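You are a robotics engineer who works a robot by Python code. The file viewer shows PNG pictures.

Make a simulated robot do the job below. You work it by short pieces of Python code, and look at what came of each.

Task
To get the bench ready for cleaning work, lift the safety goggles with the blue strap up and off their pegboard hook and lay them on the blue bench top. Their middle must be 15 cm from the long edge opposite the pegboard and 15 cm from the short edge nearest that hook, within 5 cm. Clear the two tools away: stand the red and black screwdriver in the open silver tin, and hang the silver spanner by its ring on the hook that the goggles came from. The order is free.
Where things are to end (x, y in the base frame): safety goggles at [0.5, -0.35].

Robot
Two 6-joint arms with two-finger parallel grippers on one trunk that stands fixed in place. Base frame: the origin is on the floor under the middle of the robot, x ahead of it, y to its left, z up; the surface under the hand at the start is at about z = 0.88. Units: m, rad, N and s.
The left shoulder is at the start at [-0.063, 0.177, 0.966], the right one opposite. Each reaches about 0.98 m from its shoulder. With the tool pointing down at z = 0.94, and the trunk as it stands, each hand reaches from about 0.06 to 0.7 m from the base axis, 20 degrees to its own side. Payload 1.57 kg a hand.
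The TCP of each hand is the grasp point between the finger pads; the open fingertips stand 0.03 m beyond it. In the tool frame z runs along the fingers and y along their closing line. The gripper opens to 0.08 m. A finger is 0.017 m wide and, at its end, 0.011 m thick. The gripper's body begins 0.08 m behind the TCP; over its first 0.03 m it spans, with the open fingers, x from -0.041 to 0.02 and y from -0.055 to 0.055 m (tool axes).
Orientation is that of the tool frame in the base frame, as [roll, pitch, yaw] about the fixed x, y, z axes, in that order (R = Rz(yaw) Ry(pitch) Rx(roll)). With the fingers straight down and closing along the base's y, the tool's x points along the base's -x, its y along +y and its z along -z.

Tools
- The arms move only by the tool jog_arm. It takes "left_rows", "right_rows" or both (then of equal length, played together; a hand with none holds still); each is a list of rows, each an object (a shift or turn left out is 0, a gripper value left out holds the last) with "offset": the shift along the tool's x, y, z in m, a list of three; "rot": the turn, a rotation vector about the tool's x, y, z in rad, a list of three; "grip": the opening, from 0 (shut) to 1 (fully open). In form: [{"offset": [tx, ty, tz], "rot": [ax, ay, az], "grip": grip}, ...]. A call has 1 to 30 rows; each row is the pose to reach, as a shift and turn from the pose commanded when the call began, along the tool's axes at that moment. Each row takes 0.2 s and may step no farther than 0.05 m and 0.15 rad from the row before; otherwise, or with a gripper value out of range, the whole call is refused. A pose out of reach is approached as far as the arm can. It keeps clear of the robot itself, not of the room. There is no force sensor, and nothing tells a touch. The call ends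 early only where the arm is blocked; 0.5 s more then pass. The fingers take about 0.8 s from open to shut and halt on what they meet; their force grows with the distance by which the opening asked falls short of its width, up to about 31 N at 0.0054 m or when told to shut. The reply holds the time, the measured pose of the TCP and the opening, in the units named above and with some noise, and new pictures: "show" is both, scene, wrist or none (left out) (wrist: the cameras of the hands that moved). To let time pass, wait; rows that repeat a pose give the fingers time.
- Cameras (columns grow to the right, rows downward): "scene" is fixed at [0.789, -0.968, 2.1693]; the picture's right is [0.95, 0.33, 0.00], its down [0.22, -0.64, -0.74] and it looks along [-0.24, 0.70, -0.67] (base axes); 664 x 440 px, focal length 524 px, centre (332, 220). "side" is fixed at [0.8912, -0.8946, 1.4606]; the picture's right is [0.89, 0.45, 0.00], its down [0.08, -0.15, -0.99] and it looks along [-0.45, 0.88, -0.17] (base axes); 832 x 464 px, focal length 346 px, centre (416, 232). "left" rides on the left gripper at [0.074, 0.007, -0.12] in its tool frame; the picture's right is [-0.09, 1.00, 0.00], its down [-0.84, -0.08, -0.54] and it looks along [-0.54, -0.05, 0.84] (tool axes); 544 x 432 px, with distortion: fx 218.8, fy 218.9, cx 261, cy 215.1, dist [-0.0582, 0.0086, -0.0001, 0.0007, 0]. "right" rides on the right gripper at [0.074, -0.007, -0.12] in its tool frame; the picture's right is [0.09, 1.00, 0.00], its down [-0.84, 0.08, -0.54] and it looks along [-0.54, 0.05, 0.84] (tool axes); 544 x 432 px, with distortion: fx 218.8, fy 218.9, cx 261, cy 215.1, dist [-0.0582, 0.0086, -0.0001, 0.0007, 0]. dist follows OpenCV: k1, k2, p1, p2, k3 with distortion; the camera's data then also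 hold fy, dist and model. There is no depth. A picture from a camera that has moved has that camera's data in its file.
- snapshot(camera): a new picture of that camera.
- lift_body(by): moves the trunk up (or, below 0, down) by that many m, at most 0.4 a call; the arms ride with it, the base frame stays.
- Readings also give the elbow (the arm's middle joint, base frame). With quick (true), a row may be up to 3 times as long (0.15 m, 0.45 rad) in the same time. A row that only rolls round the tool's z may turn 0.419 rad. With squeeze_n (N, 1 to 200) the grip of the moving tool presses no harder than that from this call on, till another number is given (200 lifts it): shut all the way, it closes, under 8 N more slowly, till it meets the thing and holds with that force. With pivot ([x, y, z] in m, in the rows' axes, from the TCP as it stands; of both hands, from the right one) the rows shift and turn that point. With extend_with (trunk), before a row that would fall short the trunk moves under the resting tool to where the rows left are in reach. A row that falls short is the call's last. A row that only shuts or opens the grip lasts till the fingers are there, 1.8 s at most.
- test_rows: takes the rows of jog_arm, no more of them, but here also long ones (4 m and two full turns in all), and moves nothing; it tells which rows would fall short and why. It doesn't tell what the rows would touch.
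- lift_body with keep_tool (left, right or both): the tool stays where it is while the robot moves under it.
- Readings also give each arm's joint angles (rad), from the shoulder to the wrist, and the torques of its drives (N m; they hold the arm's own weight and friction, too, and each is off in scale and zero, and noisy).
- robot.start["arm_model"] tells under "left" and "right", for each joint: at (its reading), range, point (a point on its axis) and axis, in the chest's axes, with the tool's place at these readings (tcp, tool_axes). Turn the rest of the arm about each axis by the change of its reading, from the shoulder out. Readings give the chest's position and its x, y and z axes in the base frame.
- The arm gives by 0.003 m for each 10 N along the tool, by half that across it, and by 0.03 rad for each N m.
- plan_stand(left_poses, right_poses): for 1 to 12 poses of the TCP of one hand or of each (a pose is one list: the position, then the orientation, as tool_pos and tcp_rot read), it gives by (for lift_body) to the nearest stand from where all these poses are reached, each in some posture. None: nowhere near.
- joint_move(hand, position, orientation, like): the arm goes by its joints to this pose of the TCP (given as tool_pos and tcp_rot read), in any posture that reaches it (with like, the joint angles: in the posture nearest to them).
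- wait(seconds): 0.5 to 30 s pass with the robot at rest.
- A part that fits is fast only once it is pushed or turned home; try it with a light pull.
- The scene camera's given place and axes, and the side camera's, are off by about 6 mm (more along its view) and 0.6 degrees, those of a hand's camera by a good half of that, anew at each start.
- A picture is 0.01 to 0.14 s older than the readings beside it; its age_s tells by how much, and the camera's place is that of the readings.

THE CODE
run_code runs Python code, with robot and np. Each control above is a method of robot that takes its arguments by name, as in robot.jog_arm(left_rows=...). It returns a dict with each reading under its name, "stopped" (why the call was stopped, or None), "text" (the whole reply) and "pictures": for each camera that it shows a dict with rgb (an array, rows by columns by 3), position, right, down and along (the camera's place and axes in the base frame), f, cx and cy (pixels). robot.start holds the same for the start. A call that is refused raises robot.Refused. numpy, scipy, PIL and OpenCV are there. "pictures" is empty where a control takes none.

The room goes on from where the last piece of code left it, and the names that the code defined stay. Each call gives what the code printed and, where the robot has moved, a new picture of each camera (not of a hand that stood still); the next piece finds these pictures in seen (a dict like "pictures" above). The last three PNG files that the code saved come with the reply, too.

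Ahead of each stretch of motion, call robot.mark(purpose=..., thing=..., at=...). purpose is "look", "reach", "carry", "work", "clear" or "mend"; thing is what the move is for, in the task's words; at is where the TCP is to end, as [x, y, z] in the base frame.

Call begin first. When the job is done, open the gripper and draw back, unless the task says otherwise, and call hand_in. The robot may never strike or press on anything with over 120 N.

Request:
begin()

```text
The code runs in /workdir/runs/start0.
time_s: 0.0
left_tool_pos: [0.3682, 0.1765, 1.1794]
left_tcp_rot: [-3.141, 0.0, 3.141]
left_width: 0.08
left_joint angles: [0.0, -0.061, 0.0, 1.058, 0.0, 1.41, 0.0]
left_joint torques: [-1.83, -11.68, -1.95, -8.41, 0.16, 0.06, 0.01]
left_elbow: [-0.0309, 0.1769, 1.3066]
right_tool_pos: [0.3799, -0.1764, 1.1813]
right_tcp_rot: [-3.14, 0.0, 3.139]
right_width: 0.0801
right_joint angles: [0.0, -0.024, 0.0, 1.052, 0.0, 1.41, 0.0]
right_joint torques: [0.33, -11.27, -1.71, -8.69, 0.02, 0.13, -0.08]
right_elbow: [-0.0129, -0.1791, 1.3058]
trunk travel left (down, up): [-0.25, 0.078]
chest position: [-0.0923, 0.0009, 0.9706]
chest axes: [[0.9871, 0.0, -0.1601], [0.0, 1.0, 0.0], [0.1601, 0.0, 0.9871]]
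at 0 s; pictures: scene, right, left, side
```

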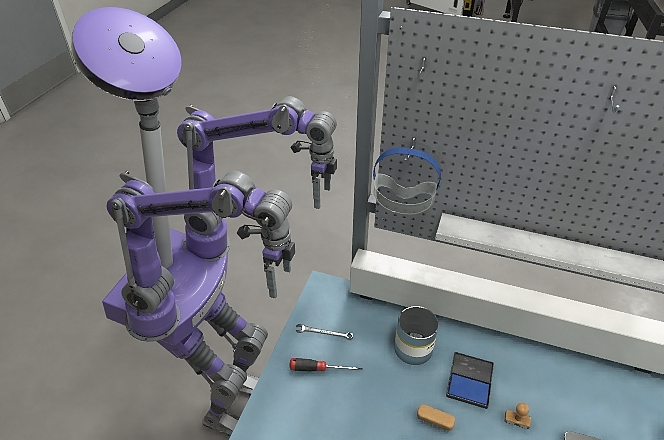

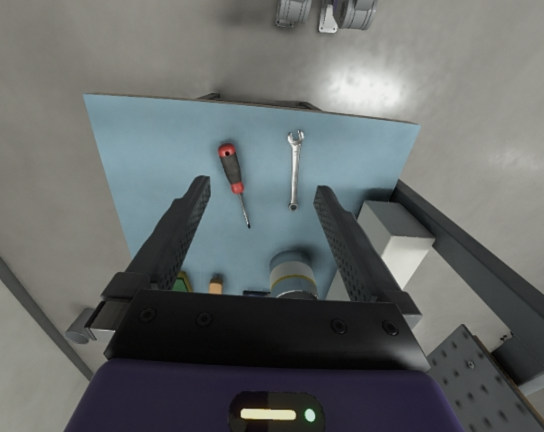

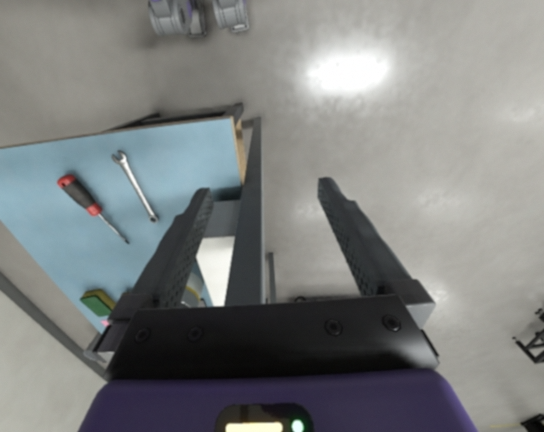

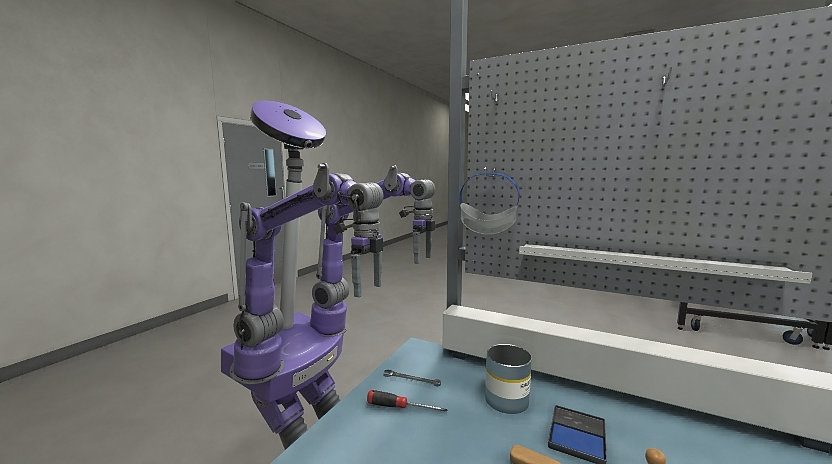

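```python
import numpy as np, cv2, json
from PIL import Image
S=robot.start
print(S.keys())
for k,v in S.items():
    if k not in('pictures','text'): print(k,v)
for c,p in S['pictures'].items():
    print(c,{k:(v if k!='rgb' else v.shape) for k,v in p.items()})
def crop(p,x0,y0,x1,y1,s,name,grid=True):
    im=p['rgb'] if isinstance(p,dict) else p
    im=np.ascontiguousarray(im[y0:y1,x0:x1])
    im=cv2.resize(im,None,fx=s,fy=s,interpolation=cv2.INTER_CUBIC)
    if grid:
        st=10 if s>=5 else 20 if s>=3 else 50
        for x in range((x0//st+1)*st,x1,st):
            X=int((x-x0+0.5)*s); cv2.line(im,(X,0),(X,8),(255,255,0),1); cv2.putText(im,str(x),(X-12,20),0,0.38,(255,255,0),1)
        for y in range((y0//st+1)*st,y1,st):
            Y=int((y-y0+0.5)*s); cv2.line(im,(0,Y),(8,Y),(255,255,0),1); cv2.putText(im,str(y),(10,Y+4),0,0.38,(255,255,0),1)
    Image.fromarray(im).save(name)
P0=S['pictures']
crop(P0['scene'],350,110,470,230,8,'a.png')
crop(P0['side'],440,140,550,250,8,'b.png')
crop(P0['scene'],270,280,460,400,6,'c.png')
```

```text
dict_keys(['stopped', 'text', 'time_s', 'left_tool_pos', 'left_tcp_rot', 'left_width', 'left_joint angles', 'left_joint torques', 'left_elbow', 'right_tool_pos', 'right_tcp_rot', 'right_width', 'right_joint angles', 'right_joint torques', 'right_elbow', 'trunk travel left (down, up)', 'chest position', 'chest axes', 'pictures', 'arm_model'])
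stopped None
time_s 0.0
left_tool_pos [0.3682, 0.1765, 1.1794]
left_tcp_rot [-3.141, 0.0, 3.141]
left_width 0.08
left_joint angles [0.0, -0.061, 0.0, 1.058, 0.0, 1.41, 0.0]
left_joint torques [-1.83, -11.68, -1.95, -8.41, 0.16, 0.06, 0.01]
left_elbow [-0.0309, 0.1769, 1.3066]
right_tool_pos [0.3799, -0.1764, 1.1813]
right_tcp_rot [-3.14, 0.0, 3.139]
right_width 0.0801
right_joint angles [0.0, -0.024, 0.0, 1.052, 0.0, 1.41, 0.0]
right_joint torques [0.33, -11.27, -1.71, -8.69, 0.02, 0.13, -0.08]
right_elbow [-0.0129, -0.1791, 1.3058]
trunk travel left (down, up) [-0.25, 0.078]
chest position [-0.0923, 0.0009, 0.9706]
chest axes [[0.9871, 0.0, -0.1601], [0.0, 1.0, 0.0], [0.1601, 0.0, 0.9871]]
arm_model {'left': {'at': [0.0, -0.06074, 0.0, 1.05749, 0.0, 1.40988, 0.0], 'range': [[-2.25147, 2.25147], [-0.90757, 1.46608], [0.0, 0.0], [0.48869, 2.9147], [-2.86234, 2.86234], [-2.00713, 2.00713], [-3.00197, 3.00197]], 'point': [[0.03, 0.1766, -0.1619], [0.03, 0.1766, 0.0], [0.0237, 0.1766, 0.1028], [0.0092, 0.1766, 0.3426], [0.2851, 0.1766, 0.4981], [0.3851, 0.1766, 0.4981], [0.3955, 0.1766, 0.434]], 'axis': [[0.0, 0.0, 1.0], [0.0, 0.0, 0.0], [0.0, 0.0, 0.0], [0.0, 0.0, 0.0], [-1.0, 0.0, 0.0], [0.0, 1.0, 0.0001], [-0.1601, -0.0001, 0.9871]], 'slides': [False, False, False, False, False, False, False], 'tcp': [0.4204, 0.1766, 0.281], 'tool_axes': [[-0.9871, 0.0, -0.1601], [0.0, 1.0, 0.0001], [0.1601, 0.0001, -0.9871]]}, 'right': {'at': [0.0, -0.02374, 0.0, 1.05261, 0.0, 1.4097, 0.0], 'range': [[-2.25147, 2.25147], [-0.90757, 1.46608], [0.0, 0.0], [0.48869, 2.9147], [-2.86234, 2.86234], [-2.00713, 2.00713], [-3.00197, 3.00197]], 'point': [[0.03, -0.1766, -0.1619], [0.03, -0.1766, 0.0], [0.0276, -0.1766, 0.1029], [0.0219, -0.1766, 0.3431], [0.2971, -0.1766, 0.5], [0.3971, -0.1766, 0.5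], [0.4075, -0.1766, 0.4359]], 'axis': [[0.0, 0.0, -1.0], [0.0, 0.0, 0.0], [0.0, 0.0, 0.0], [0.0, 0.0, 0.0], [1.0, 0.0, 0.0], [0.0, 1.0, 0.0], [0.1603, -0.0001, -0.9871]], 'slides': [False, False, False, False, False, False, False], 'tcp': [0.4324, -0.1766, 0.2829], 'tool_axes': [[-0.9871, 0.0, -0.1603], [0.0, 1.0, 0.0], [0.1603, -0.0001, -0.9871]]}}
scene {'position': array([ 0.789 , -0.968 ,  2.1693]), 'right': array([0.9457, 0.325 , 0.    ]), 'down': array([ 0.2193, -0.6382, -0.738 ]), 'along': array([-0.2398,  0.698 , -0.6748]), 'f': 523.7, 'cx': 332.0, 'cy': 220.0, 'age_s': 0.039, 'rgb': (440, 664, 3)}
right {'position': array([ 0.3057, -0.1813,  1.3026]), 'right': array([-0.0912,  0.9959,  0.0011]), 'down': array([0.8358, 0.0759, 0.5438]), 'along': array([ 0.5414,  0.0504, -0.8392]), 'f': 218.8, 'cx': 261.0, 'cy': 215.1, 'fy': 218.9, 'dist': array([-0.0582,  0.0086, -0.0001,  0.0007,  0.    ]), 'model': 'radial', 'age_s': 0.036, 'rgb': (432, 544, 3)}
left {'position': array([0.2939, 0.1829, 1.3013]), 'right': array([0.0907, 0.9959, 0.0023]), 'down': array([ 0.8371, -0.0774,  0.5417]), 'along': array([ 0.5396, -0.0472, -0.8406]), 'f': 218.8, 'cx': 261.0, 'cy': 215.1, 'fy': 218.9, 'dist': array([-0.0582,  0.0086, -0.0001,  0.0007,  0.    ]), 'model': 'radial', 'age_s': 0.044, 'rgb': (432, 544, 3)}
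side {'position': array([ 0.8912, -0.8946,  1.4606]), 'right': array([0.8907, 0.4546, 0.    ]), 'down': array([ 0.0773, -0.1514, -0.9854]), 'along': array([-0.448 ,  0.8777, -0.17  ]), 'f': 346.4, 'cx': 416.0, 'cy': 232.0, 'age_s': 0.032, 'rgb': (464, 832, 3)}
at 0 s; pictures: a.png, b.png, c.png
```

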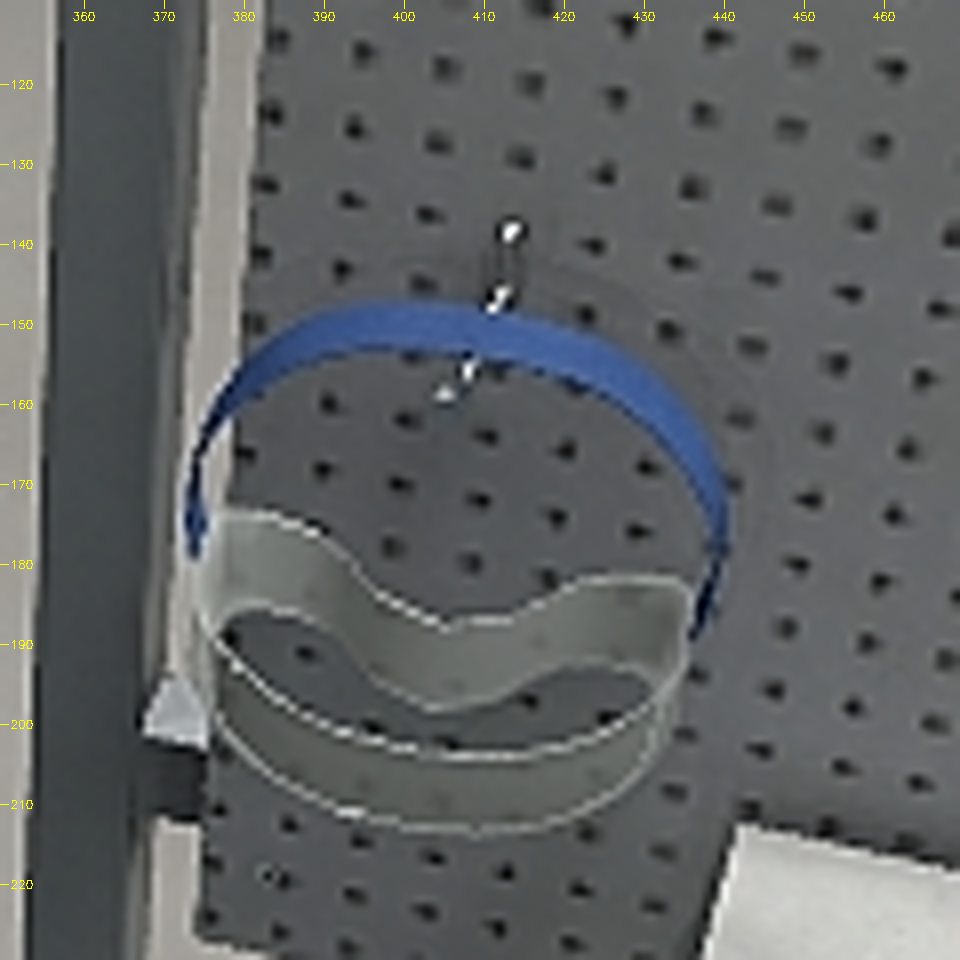

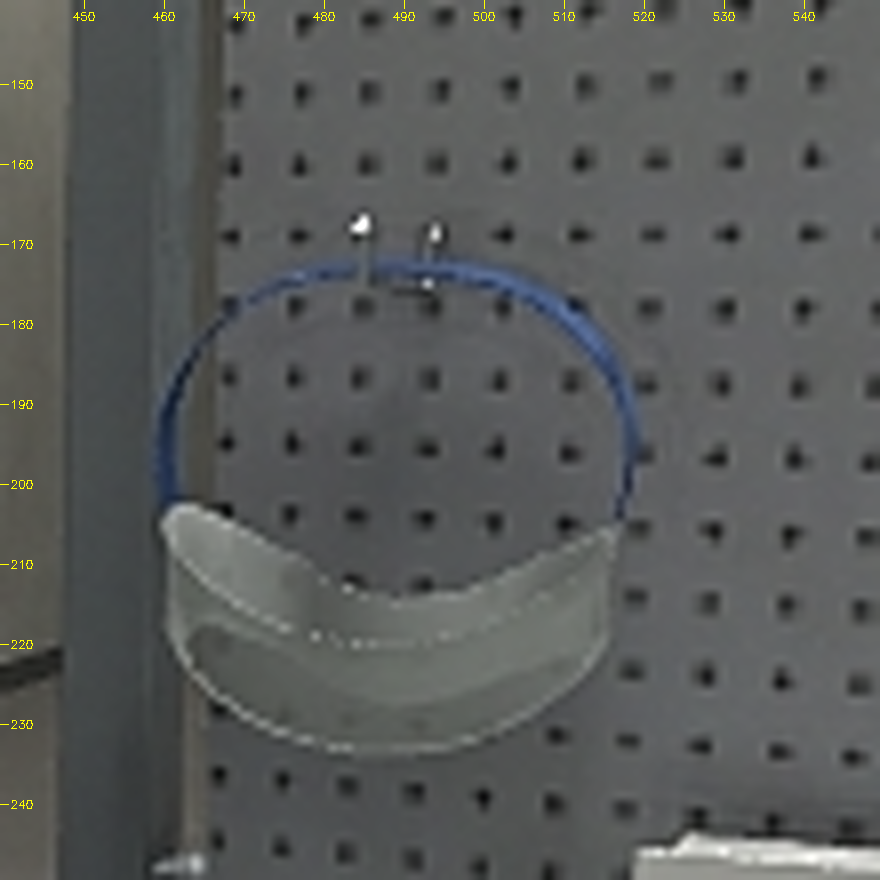

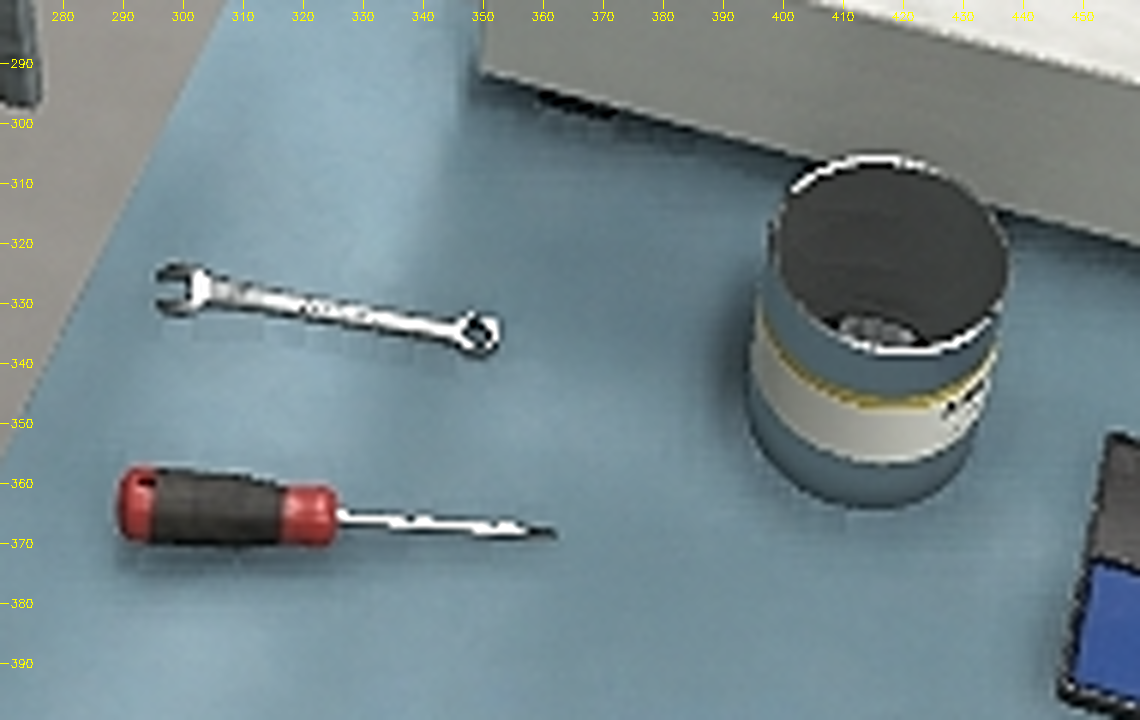

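```python
from scipy.spatial.transform import Rotation as Rot
def ray(p,u,v):
    if 'dist' in p:
        K=np.array([[p['f'],0,p['cx']],[0,p['fy'],p['cy']],[0,0,1.]])
        x,y=cv2.undistortPointsIter(np.array([[[u,v]]],float),K,np.array(p['dist'],float),None,None,(3,50,1e-9))[0,0]
    else:
        x=(u-p['cx'])/p['f']; y=(v-p['cy'])/p['f']
    d=x*np.array(p['right'])+y*np.array(p['down'])+np.array(p['along'])
    return np.array(p['position'],float),d/np.linalg.norm(d)
def proj(p,X):
    d=np.array(X,float)-p['position']
    z=d@p['along']; x=d@p['right']/z; y=d@p['down']/z
    if 'dist' in p:
        k1,k2,p1,p2,k3=p['dist']; r2=x*x+y*y; k=1+k1*r2+k2*r2*r2+k3*r2**3
        x,y=x*k+2*p1*x*y+p2*(r2+2*x*x), y*k+p1*(r2+2*y*y)+2*p2*x*y
        return np.array([p['f']*x+p['cx'],p['fy']*y+p['cy']])
    return np.array([p['f']*x+p['cx'],p['f']*y+p['cy']])
def onz(p,u,v,z):
    o,d=ray(p,u,v); return o+d*(z-o[2])/d[2]
def ony(p,u,v,y):
    o,d=ray(p,u,v); return o+d*(y-o[1])/d[1]
def tri(*obs):
    A=np.zeros((3,3));b=np.zeros(3);R=[ray(*o) for o in obs]
    for o,d in R:
        M=np.eye(3)-np.outer(d,d);A+=M;b+=M@o
    X=np.linalg.solve(A,b)
    return X,[float(np.round(np.linalg.norm(np.cross(X-o,d)),4)) for o,d in R]
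def avg(cam,n=8):
    ims=[]
    for i in range(n):
        r=robot.snapshot(camera=cam); p=r['pictures'][cam]; ims.append(p['rgb'].astype(float))
    p=dict(p); p['rgb']=np.clip(np.mean(ims,0),0,255).round().astype(np.uint8); p['std']=np.std(ims,0).mean()
    return p
A0={c:avg(c) for c in['scene','side','left','right']}
print({c:A0[c]['std'] for c in A0})
crop(A0['side'],350,325,550,435,6,'a.png')
crop(A0['right'],180,90,380,320,5,'b.png')
crop(A0['left'],30,100,270,330,5,'c.png')
np.set_printoptions(precision=4,suppress=True)
```

```text
{'scene': np.float64(0.689939633237541), 'side': np.float64(0.6908717162921202), 'left': np.float64(3.5848987958940493), 'right': np.float64(3.7896227385566394)}
at 0 s; pictures: a.png, b.png, c.png
```

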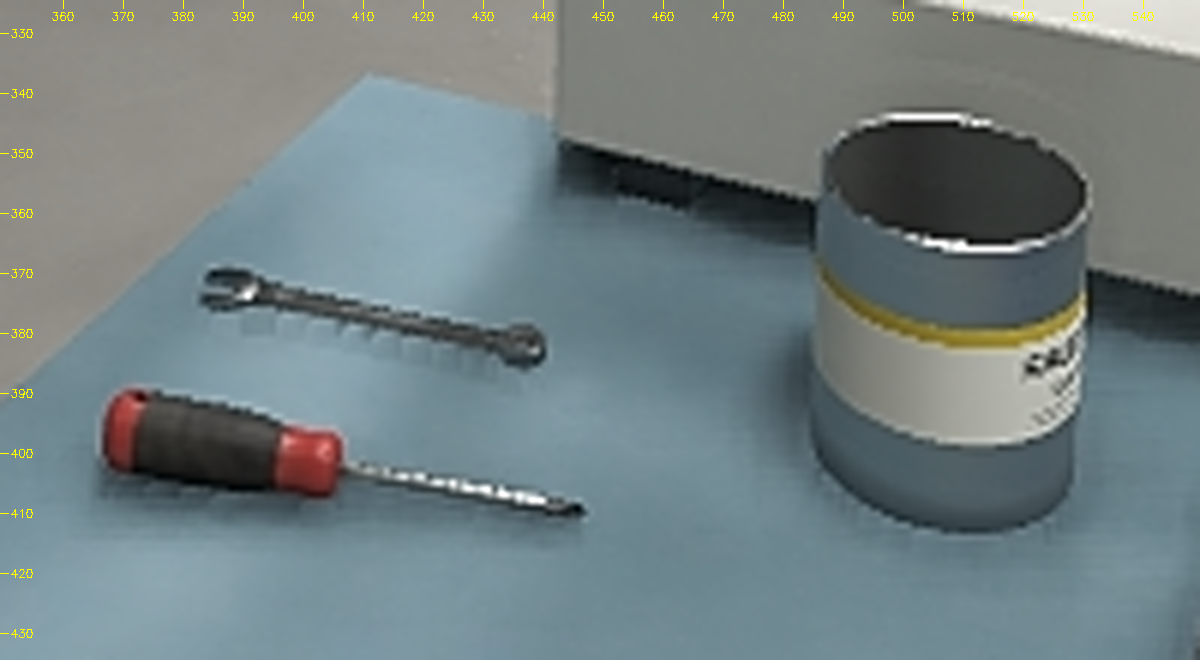

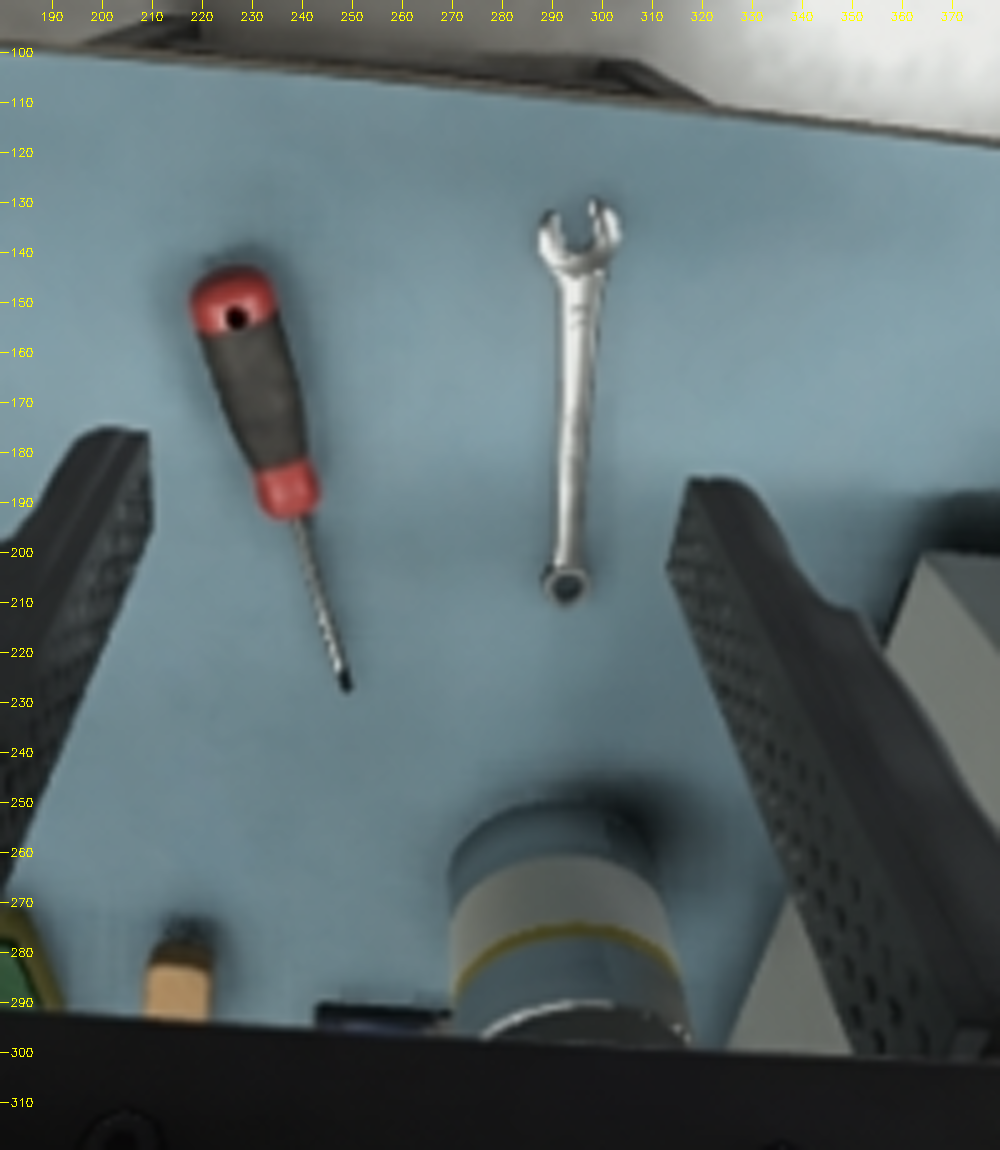

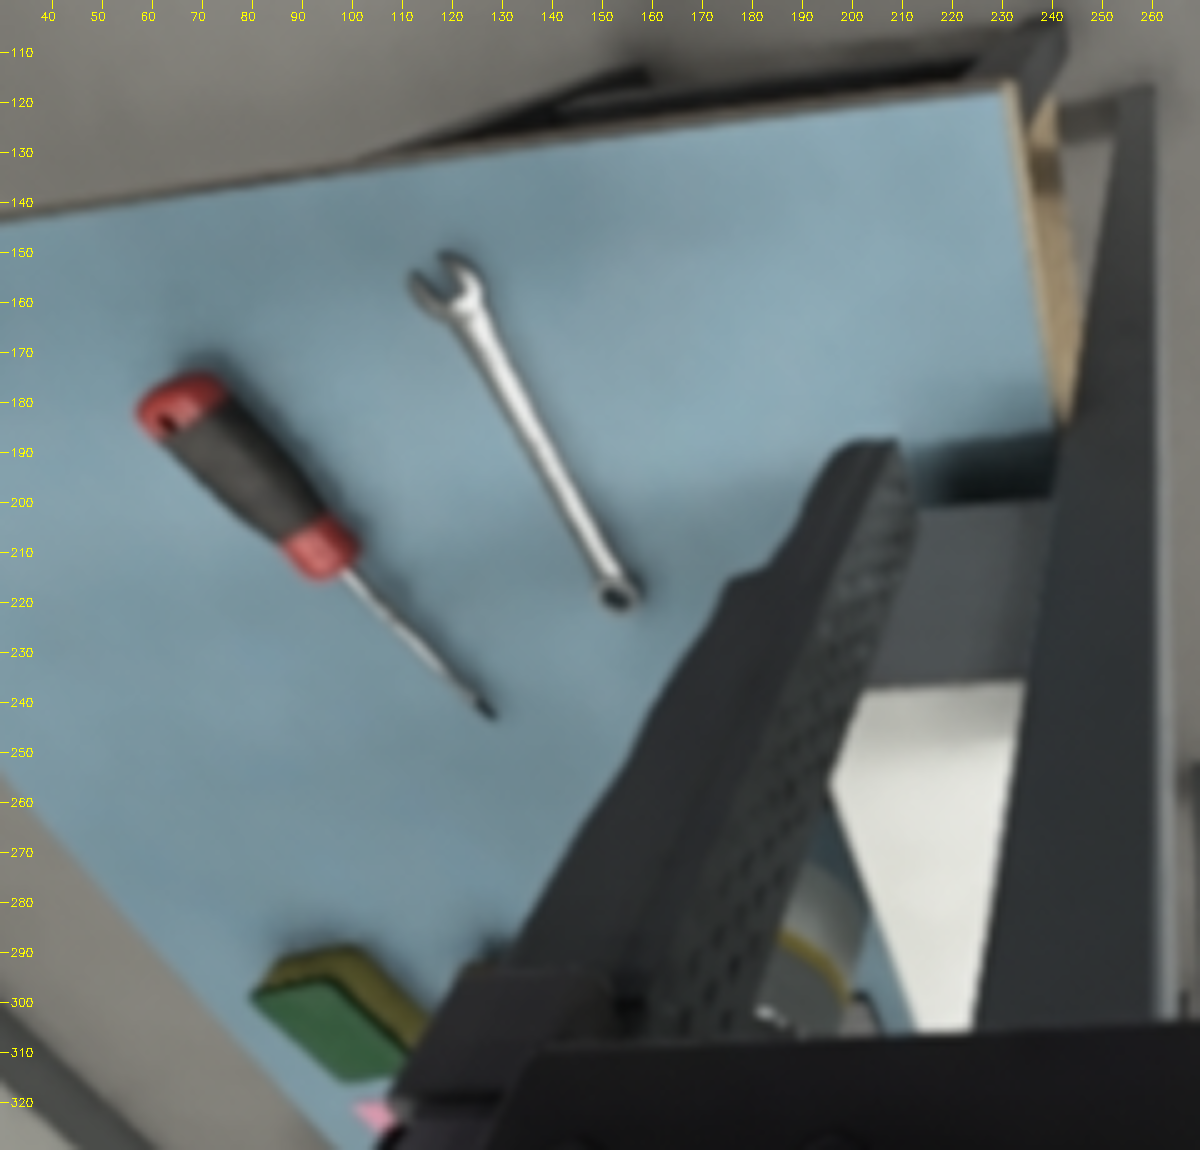

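```python
sc,sd,L,R=A0['scene'],A0['side'],A0['left'],A0['right']
pts={'ring':[(349.3,334.7),(436.3,381.7),(292.6,206.5),(153.5,218.3)],
'throat':[(301.5,327.5),(388.5,372.5),(295.3,140),(120.3,158.7)],
'tip':[(362,368.3),(446.7,409.5),(249.2,228),(128.5,243)],
'hole':[(293.5,359.3),(372,390.3),(226.8,153),(63,184)],
'corner':[(312.5,271),(411,336.7),(419,125),(230,118)]}
for k,v in pts.items():
    ob=[(c,)+u for c,u in zip([sc,sd,R,L],v)]
    print(k,tri(*ob),'RL',tri(*ob[2:]),'fixed',tri(*ob[:2]))
    print('    ',[onz(*o,0.883) for o in ob])
print('hook top',tri((sc,413.4,138.4),(sd,493.8,168.5)))
print('hook tip',tri((sc,405,158.7),(sd,484.6,167.5)))
print('hook bend',tri((sc,412,146.5),(sd,493,175)))
crop(A0['scene'],395,125,430,170,20,'a.png')
crop(A0['side'],475,158,505,188,24,'b.png')
crop(A0['right'],70,80,544,432,2,'c.png')
```

```text
ring (array([ 0.5441, -0.0901,  0.8867]), [0.0049, 0.0022, 0.0015, 0.0026]) RL (array([ 0.546 , -0.0886,  0.8859]), [0.0004, 0.0004]) fixed (array([ 0.5461, -0.1004,  0.8955]), [0.0019, 0.0019])
     [array([ 0.5421, -0.093 ,  0.883 ]), array([ 0.5399, -0.0814,  0.883 ]), array([ 0.5473, -0.088 ,  0.883 ]), array([ 0.5482, -0.0906,  0.883 ])]
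throat (array([ 0.4013, -0.1094,  0.8841]), [0.0054, 0.0029, 0.0024, 0.0024]) RL (array([ 0.4028, -0.1074,  0.8842]), [0.0001, 0.0001]) fixed (array([ 0.405 , -0.1204,  0.8939]), [0.0023, 0.0023])
     [array([ 0.4   , -0.1148,  0.883 ]), array([ 0.3971, -0.1035,  0.883 ]), array([ 0.4029, -0.1072,  0.883 ]), array([ 0.4032, -0.1082,  0.883 ])]
tip (array([ 0.6117, -0.1827,  0.8855]), [0.0064, 0.0026, 0.0024, 0.0024]) RL (array([ 0.6133, -0.1807,  0.8857]), [0.0001, 0.0001]) fixed (array([ 0.6137, -0.1948,  0.8969]), [0.003, 0.003])
     [array([ 0.6092, -0.188 ,  0.883 ]), array([ 0.6093, -0.1754,  0.883 ]), array([ 0.6153, -0.1807,  0.883 ]), array([ 0.6153, -0.183 ,  0.883 ])]
hole (array([ 0.4292, -0.2339,  0.9116]), [0.0061, 0.0029, 0.0026, 0.0038]) RL (array([ 0.4315, -0.2316,  0.9115]), [0.001, 0.001]) fixed (array([ 0.4309, -0.2423,  0.9196]), [0.0029, 0.0029])
     [array([ 0.4184, -0.2233,  0.883 ]), array([ 0.4016, -0.1955,  0.883 ]), array([ 0.4395, -0.2353,  0.883 ]), array([ 0.4427, -0.2623,  0.883 ])]
corner (array([0.3513, 0.1196, 0.8797]), [0.0082, 0.0053, 0.0008, 0.003]) RL (array([0.3522, 0.1221, 0.8777]), [0.0005, 0.0005]) fixed (array([0.3596, 0.0992, 0.8953]), [0.0044, 0.0044])
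     [array([0.352 , 0.1065, 0.883 ]), array([0.3511, 0.1244, 0.883 ]), array([0.351 , 0.1183, 0.883 ]), array([0.352 , 0.1229, 0.883 ])]
hook top (array([0.6325, 0.0913, 1.4707]), [0.0022, 0.0022])
hook tip (array([0.6322, 0.0015, 1.4725]), [0.0016, 0.0016])
hook bend (array([0.6328, 0.0835, 1.4526]), [0.0023, 0.0023])
at 0 s; pictures: a.png, b.png, c.png
```

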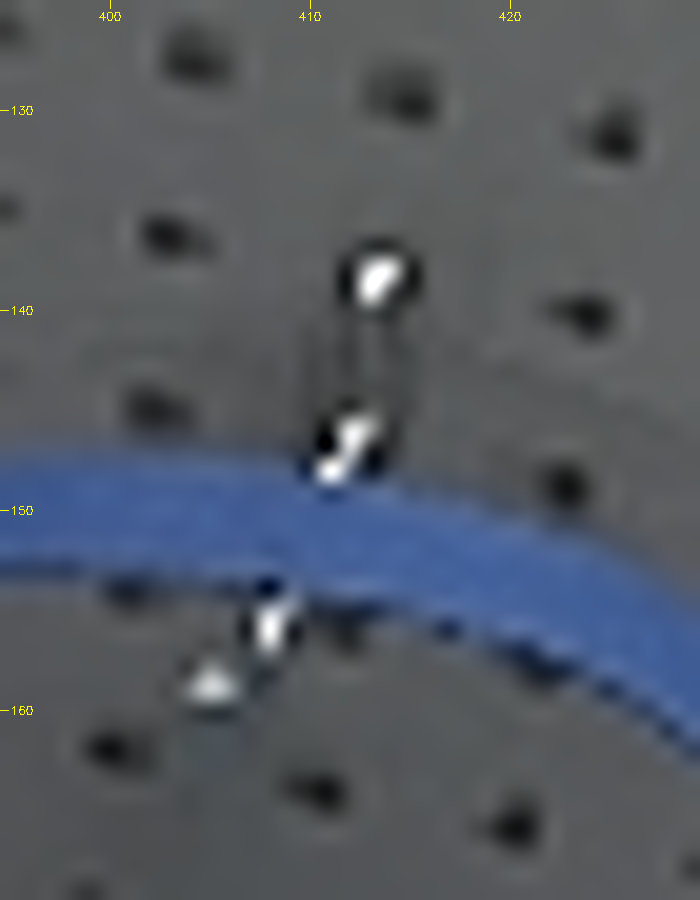

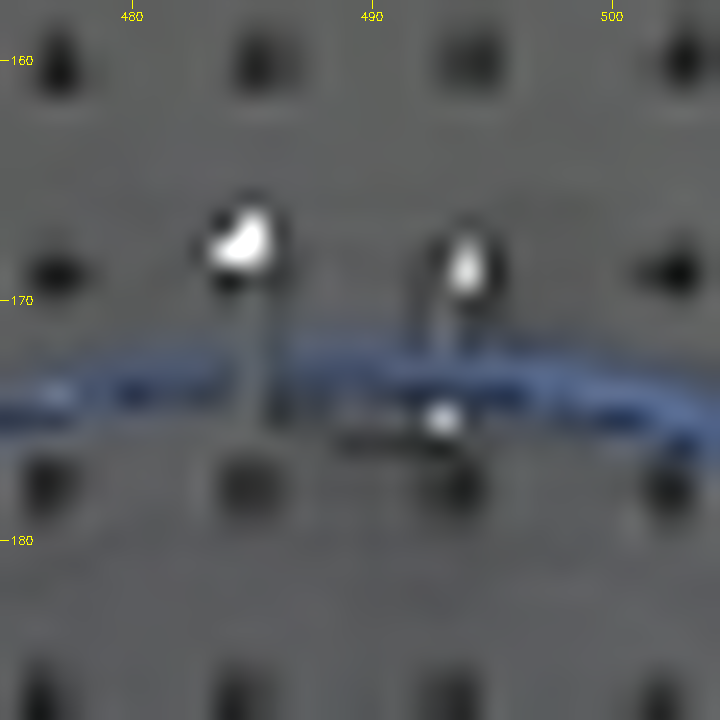

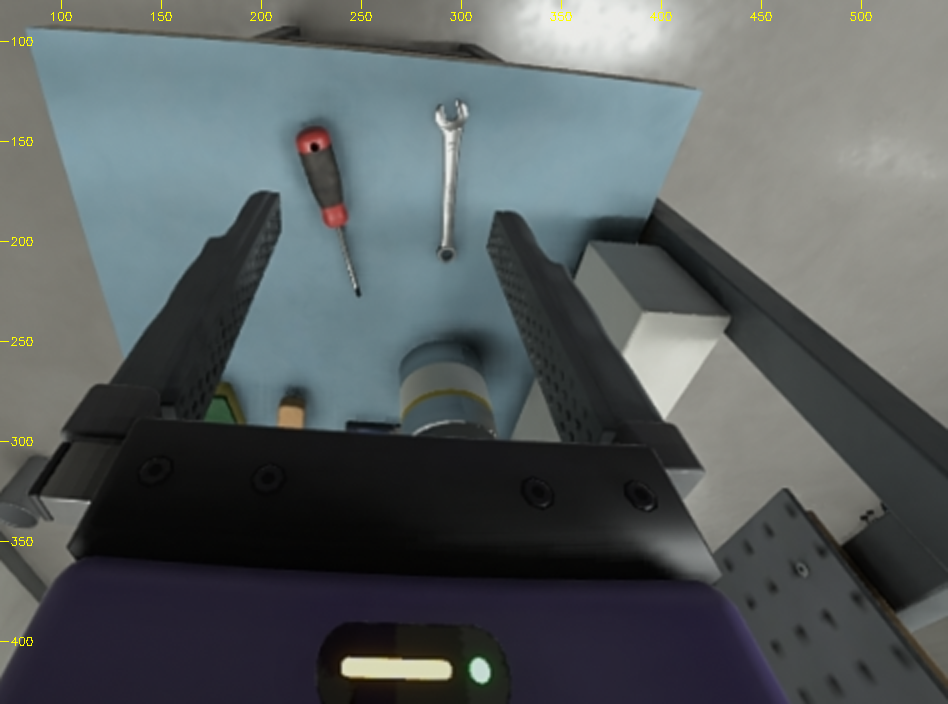

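```python
def mont(items,name):
    ims=[]
    for it in items:
        crop(*it,'_t.png'); ims.append(np.array(Image.open('_t.png')))
    H=max(i.shape[0] for i in ims)
    Image.fromarray(np.hstack([np.pad(i,((0,H-i.shape[0]),(0,4),(0,0))) for i in ims])).save(name)
    import os; os.remove('_t.png')
mont([(sc,408,50,438,90,14),(sc,600,78,630,122,14),(sd,485,83,505,113,14),(sd,652,66,678,98,14)],'a.png')
mont([(sc,255,225,305,305,9),(sc,295,140,345,215,9)],'b.png')
mont([(sd,340,225,395,305,9),(sd,400,200,445,270,9)],'c.png')
```

```text
at 0 s; pictures: a.png, b.png, c.png
```

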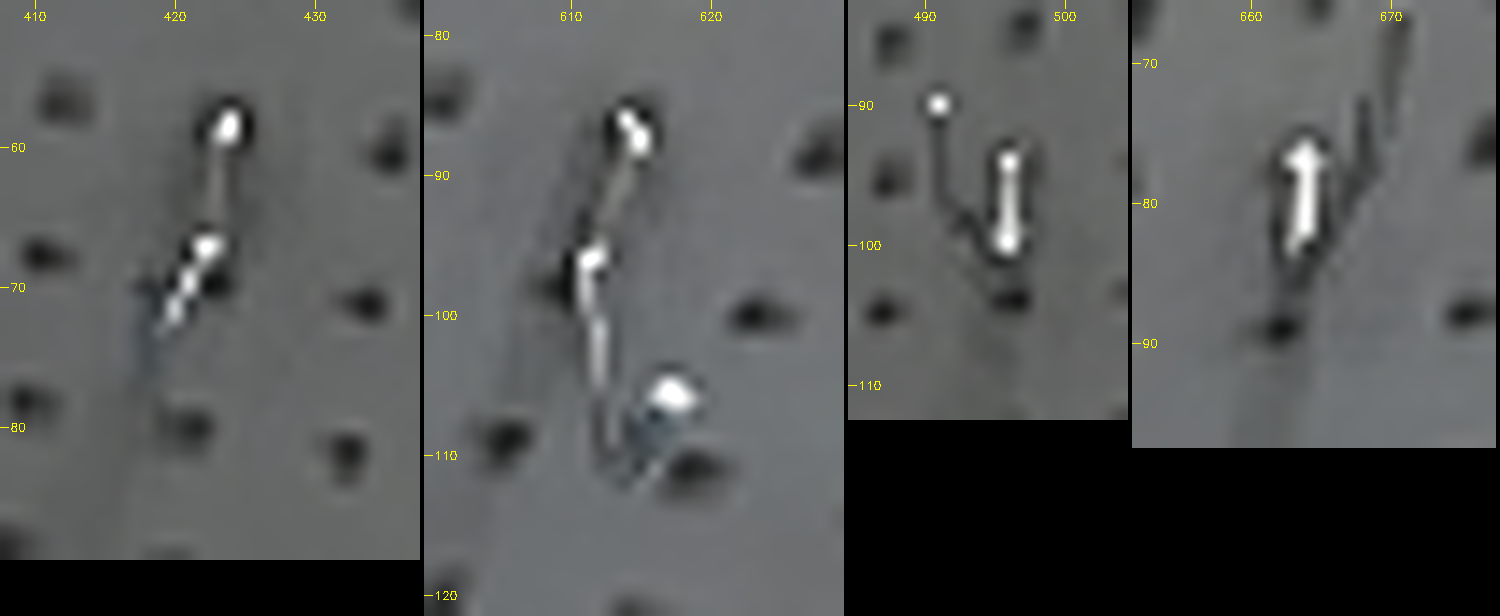

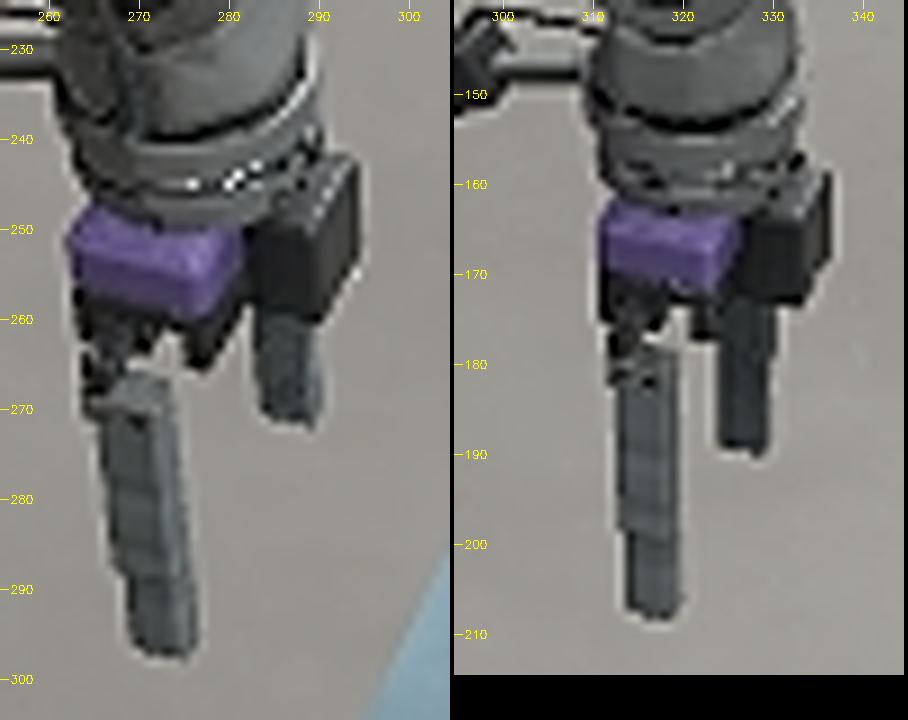

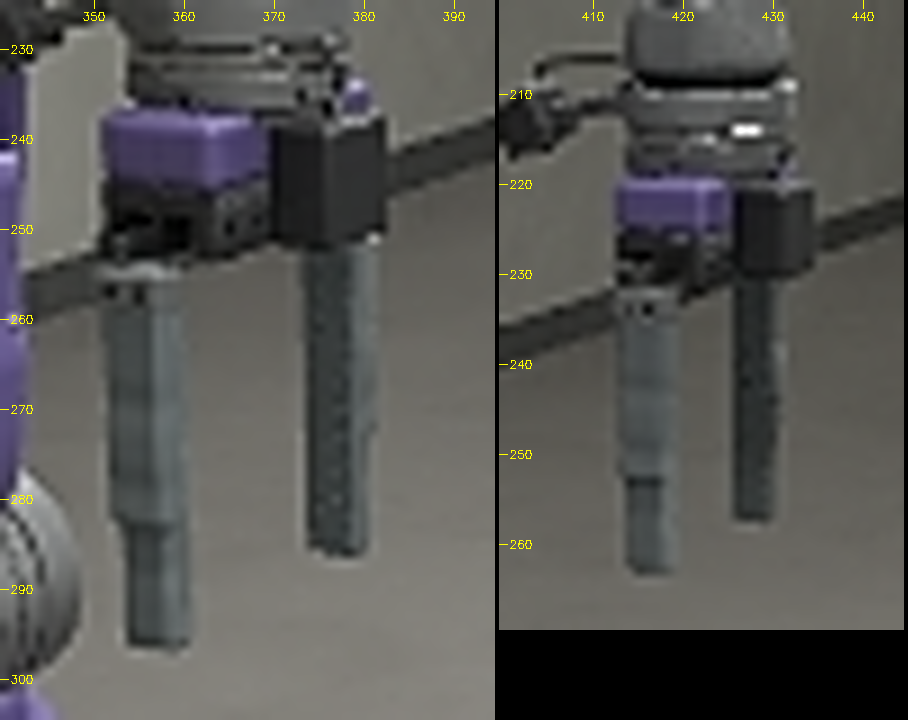

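```python
from scipy import ndimage as ndi
def holes(p,mask,sig=1.0,thr=6):
    g=p['rgb'].astype(float).mean(2)
    bg=ndi.median_filter(g,9)
    d=ndi.gaussian_filter(bg-g,sig)
    mx=(d==ndi.maximum_filter(d,5))&(d>thr)&mask
    out=[]
    for y,x in zip(*np.nonzero(mx)):
        if 2<x<g.shape[1]-3 and 2<y<g.shape[0]-3:
            w=np.clip((bg-g)[y-2:y+3,x-2:x+3]-3,0,None); yy,xx=np.mgrid[y-2:y+3,x-2:x+3]
            out.append([(w*xx).sum()/w.sum(),(w*yy).sum()/w.sum()])
    return np.array(out)
def pmask(p,poly):
    m=np.zeros(p['rgb'].shape[:2],np.uint8); cv2.fillPoly(m,[np.array(poly,np.int32)],1); return m>0
Hs=holes(sc,pmask(sc,[(395,14),(660,46),(660,245),(445,208),(445,140),(385,135)]))
Hd=holes(sd,pmask(sd,[(475,63),(828,12),(828,262),(525,240),(525,160),(470,160)]))
print(len(Hs),len(Hd))
Qs=np.array([ony(sc,u,v,0.1) for u,v in Hs]);Qd=np.array([ony(sd,u,v,0.1) for u,v in Hd])
import matplotlib; matplotlib.use('Agg'); import matplotlib.pyplot as plt
plt.figure(figsize=(14,11));plt.plot(Qs[:,0],Qs[:,2],'r.');plt.plot(Qd[:,0],Qd[:,2],'b+');plt.axis('equal');plt.grid();plt.savefig('a.png');plt.close()
print(ony(sc,413.4,138.4,0.1),ony(sd,493.8,168.5,0.1))
for h in['right','left']:
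    t=np.array(S[h+'_tool_pos'])
    for s in(-1,1):
        X=t+[0,s*0.0455,-0.03]; print(h,s,proj(sc,X),proj(sd,X),proj(A0[h],X))
```

```text
394 502
Traceback (most recent call last):
  File "code5", line 20, in <module>
    import matplotlib; matplotlib.use('Agg'); import matplotlib.pyplot as plt
    ^^^^^^^^^^^^^^^^^
ModuleNotFoundError: No module named 'matplotlib'
at 0 s; pictures: none, as the robot has not moved
```

```python
im=np.full((900,1200,3),255,np.uint8)
for Q,c in((Qs,(255,0,0)),(Qd,(0,0,255))):
    for q in Q: cv2.circle(im,(int((q[0]-0.52)*1400),int((1.85-q[2])*1400)),3,c,-1)
Image.fromarray(im).save('a.png')
print(ony(sc,413.4,138.4,0.1),ony(sd,493.8,168.5,0.1))
for h in['right','left']:
    t=np.array(S[h+'_tool_pos'])
    for s in(-1,1):
        X=t+[0,s*0.0455,-0.03]; print(h,s,proj(sc,X),proj(sd,X),proj(A0[h],X))
```

```text
[0.6291 0.1    1.4642] [0.6324 0.1    1.4711]
right -1 [274.0872 294.3574] [356.5745 296.9104] [198.6325 184.3417]
right 1 [288.0844 268.6973] [376.614  286.4509] [316.5756 193.9789]
left -1 [318.2783 206.2105] [416.1172 264.3688] [203.0776 194.5349]
left 1 [328.3786 187.9741] [427.4178 258.5627] [320.4875 184.7579]
at 0 s; pictures: a.png
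```

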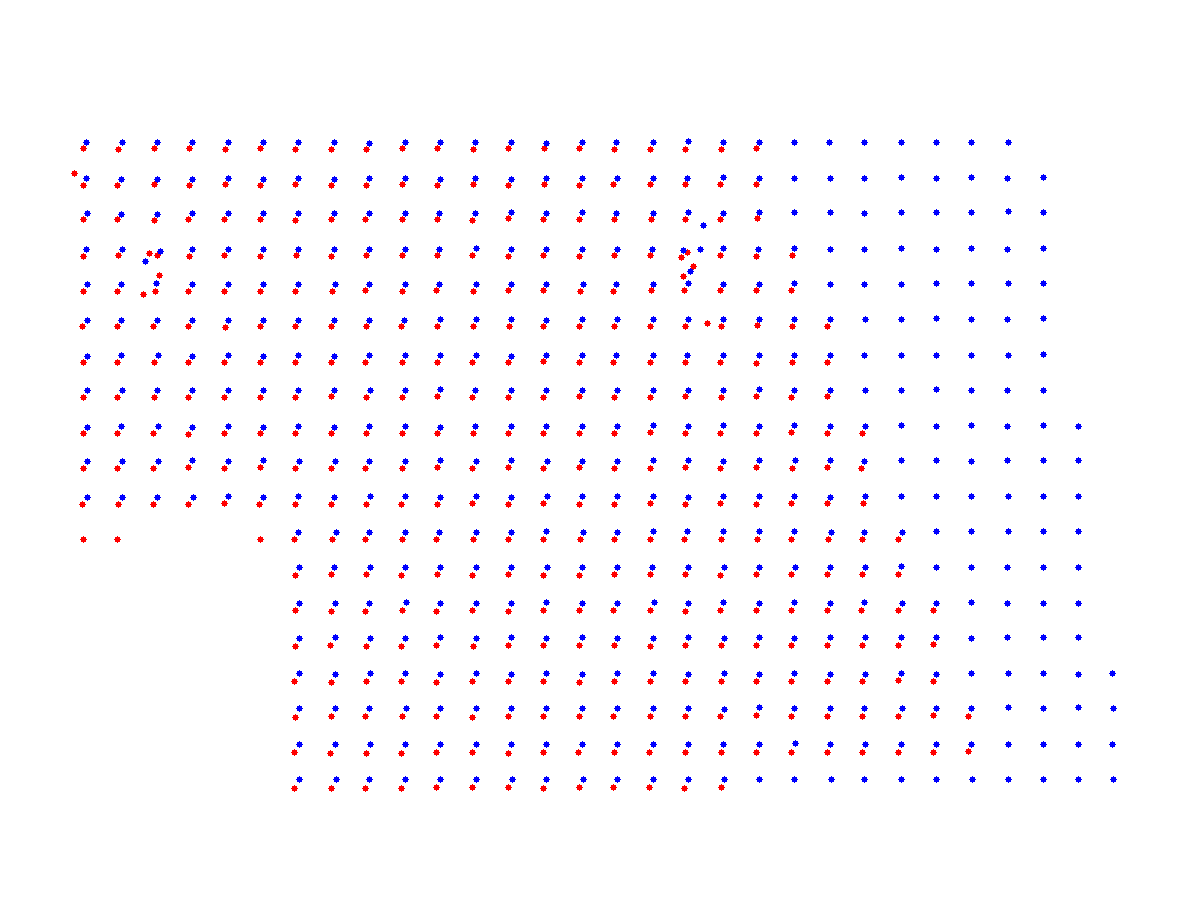

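```python
from scipy.optimize import least_squares
def adj(p,d):
    q=dict(p); Rm=Rot.from_rotvec(d[3:]).as_matrix()
    q['position']=np.array(p['position'])+d[:3]
    for k in('right','down','along'): q[k]=Rm@np.array(p[k])
    return q
def gidx(Q,o):
    g=(Q[:,[0,2]]-o)/0.0254; i=np.round(g); ok=np.abs(g-i).max(1)<0.13; return i,ok
i_s,oks=gidx(Qs,np.array([0.6302,1.4645])); i_d,okd=gidx(Qd,np.array([0.6326,1.4693]))
print(oks.sum(),okd.sum())
tR=np.array(S['right_tool_pos']);tL=np.array(S['left_tool_pos'])
fing=[(0,tR+[0,-.051,-.03],(272.2,297.0)),(0,tR+[0,.04,-.03],(286.3,271.2)),(0,tL+[0,-.051,-.03],(316.4,208)),(0,tL+[0,.04,-.03],(326.5,189.6)),
(1,tR+[0,-.051,-.03],(355.7,296.3)),(1,tR+[0,.04,-.03],(376,286)),(1,tL+[0,-.051,-.03],(415.6,263.1)),(1,tL+[0,.04,-.03],(427.1,257.3))]
names=list(pts)
X0=np.array([tri(*[(c,)+u for c,u in zip([sc,sd,R,L],pts[k])])[0] for k in names])
def projN(p,X):
    d=X-p['position']; z=d@p['along']; return np.c_[p['f']*(d@p['right'])/z+p['cx'],p['f']*(d@p['down'])/z+p['cy']]
def res(x):
    cams=[adj(c,x[6*i:6*i+6]) for i,c in enumerate([sc,sd,R,L])]
    g=x[24:28]; X=x[28:].reshape(-1,3); r=[]
    for i,(sp,sr) in enumerate([(.005,.007),(.005,.007),(.0025,.004),(.0025,.004)]):
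        r+=list(x[6*i:6*i+3]/sp)+list(x[6*i+3:6*i+6]/sr)
    for c,H,I,ok in((cams[0],Hs,i_s,oks),(cams[1],Hd,i_d,okd)):
        G=np.c_[g[0]+I[ok,0]*g[3],np.full(ok.sum(),g[1]),g[2]+I[ok,1]*g[3]]
        r+=list(((projN(c,G)-H[ok])/0.6).ravel())
    r.append((g[3]-0.0254)/0.00003)
    for ci,F,uv in fing: r+=list((proj(cams[ci],F)-uv)/0.6)
    for k,Xk in zip(names,X):
        for c,uv in zip(cams,pts[k]): r+=list((proj(c,Xk)-uv)/0.6)
    r.append((X[-1][2]-0.88)/0.003)
    return np.array(r)
x0=np.r_[np.zeros(24),0.631,0.1,1.467,0.0254,X0.ravel()]
sol=least_squares(res,x0,x_scale=1e-3)
x=sol.x; print(x[:24].reshape(4,6)); print('grid',x[24:28]); 
for k,Xk in zip(names,x[28:].reshape(-1,3)): print(k,Xk)
r=res(x); print(np.sqrt((r**2).mean())); print(r[-58:]*0.6)
DS,DD,DR,DL=x[:24].reshape(4,6)
SC,SD,RC,LC=[adj(c,d) for c,d in zip([sc,sd,R,L],[DS,DD,DR,DL])]
print('hook top',tri((SC,413.3,138.4),(SD,493.9,168.6)))
print('hook tip',tri((SC,405,158.7),(SD,484.6,167.5)))
print('hook bend',tri((SC,412.2,146.2),(SD,493,175)))
```

```text
387 493
[[-0.0005  0.0006  0.0009  0.0015 -0.0009 -0.0022]
 [ 0.0032 -0.0009 -0.0023 -0.002   0.0008  0.0029]
 [-0.001  -0.0023  0.0002 -0.0015  0.0015 -0.0019]
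 [-0.0013 -0.0017 -0.0002 -0.0012  0.0011 -0.0023]]
grid [0.6318 0.1037 1.4656 0.0254]
ring [ 0.5442 -0.0917  0.8854]
throat [ 0.4011 -0.1106  0.883 ]
tip [ 0.6119 -0.1845  0.8845]
hole [ 0.4291 -0.2351  0.9107]
corner [0.3509 0.1194 0.8776]
0.2702375270021128
[-0.1626 -0.1877  0.1118 -0.2174  0.0566  0.0151  0.3501  0.0515  0.4063
 -0.1128 -0.3354 -0.1616 -0.4889  0.1819  0.3513  0.0953  0.3506 -0.2797
  0.3156  0.245  -0.183   0.086  -0.0023  0.0123  0.0119 -0.2914  0.0006
  0.3604 -0.1299 -0.1577 -0.1974  0.1051  0.1393  0.2188 -0.0922 -0.1993
 -0.0128 -0.1353 -0.1755  0.1211  0.1563  0.3759  0.1164  0.3839 -0.1749
 -0.1805  0.0361 -0.1536 -0.4988 -0.1013 -0.7804 -0.2074  0.5927  0.1467
  0.2011 -0.2521  0.0815 -0.4847]
hook top (array([0.6318, 0.1018, 1.4668]), [0.0004, 0.0004])
hook tip (array([0.6316, 0.0104, 1.4691]), [0.0001, 0.0001])
hook bend (array([0.6321, 0.0948, 1.4488]), [0.0, 0.0])
at 0 s; pictures: none, as the robot has not moved
```

```python
def onx(p,u,v,x):
    o,d=ray(p,u,v); return o+d*(x-o[0])/d[0]
print('hook2 side', [onx(SD,u,v,0.6318) for u,v in[(496,94),(496,100),(495,103),(491.3,97.5),(491,90)]])
print('hook1 side', [onx(SD,u,v,0.6318) for u,v in[(493.9,168.6),(493,175),(489,175),(485.7,174.5),(484.6,167.5)]])
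print('hook3', tri((SC,614.5,87),(SD,663.8,76.5)),tri((SC,611.5,96),(SD,663.4,83)),tri((SC,613.6,111.5),(SD,668.5,78)),tri((SC,617.2,105.5),(SD,670.5,67)))
mont([(sd,655,55,680,95,20),(sd,485,83,505,113,24)],'a.png')
def enh(p,lo,hi):
    q=dict(p); q['rgb']=np.clip((p['rgb'].astype(float)-lo)*255/(hi-lo),0,255).astype(np.uint8); return q
crop(enh(sc,40,170),362,135,452,222,11,'b.png')
crop(enh(sd,40,170),450,160,530,240,11,'c.png')
# tin
print('tin rim', [onz(SC,u,v,1.0) for u,v in[(398,320),(437.5,324),(415,306),(420,338)]])
for z in(0.99,1.0,1.01,1.02):
    a=np.array([onz(SC,u,v,z) for u,v in[(398,320),(437.5,324),(415,306),(420,338)]]); b=np.array([onz(SD,u,v,z) for u,v in[(486.5,352),(531,358),(505,344),(513,365.7)]])
    print(z,a.mean(0),b.mean(0),np.linalg.norm(a[0]-a[1]),np.linalg.norm(b[0]-b[1]))
```

```text
hook2 side [array([0.6318, 0.0969, 1.6684]), array([0.6318, 0.0992, 1.6531]), array([0.6318, 0.0898, 1.6437]), array([0.6318, 0.0508, 1.6511]), array([0.6318, 0.0455, 1.6688])]
hook1 side [array([0.6318, 0.1033, 1.4669]), array([0.6318, 0.096 , 1.4488]), array([0.6318, 0.0541, 1.4492]), array([0.6318, 0.0216, 1.4508]), array([0.6318, 0.0092, 1.469 ])]
hook3 (array([1.0126, 0.1003, 1.6695]), [0.0, 0.0]) (array([1.0121, 0.0922, 1.6539]), [0.0002, 0.0002]) (array([1.0136, 0.0346, 1.6516]), [0.0001, 0.0001]) (array([1.0131, 0.0234, 1.6705]), [0.0001, 0.0001])
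tin rim [array([ 0.6784, -0.0792,  1.    ]), array([ 0.7833, -0.0574,  1.    ]), array([ 0.7123, -0.0166,  1.    ]), array([ 0.7475, -0.1176,  1.    ])]
0.99 [ 0.7299 -0.06    0.99  ] [ 0.7272 -0.0458  0.99  ] 0.10809321213975155 0.11156722616314572
1.0 [ 0.7304 -0.0677  1.    ] [ 0.7308 -0.064   1.    ] 0.10717728771123336 0.10918495190720541
1.01 [ 0.7309 -0.0754  1.01  ] [ 0.7344 -0.0821  1.01  ] 0.10626136328271509 0.10680267765126496
1.02 [ 0.7314 -0.0831  1.02  ] [ 0.7379 -0.1003  1.02  ] 0.10534543885419699 0.10442040339532463
at 0 s; pictures: a.png, b.png, c.png
```

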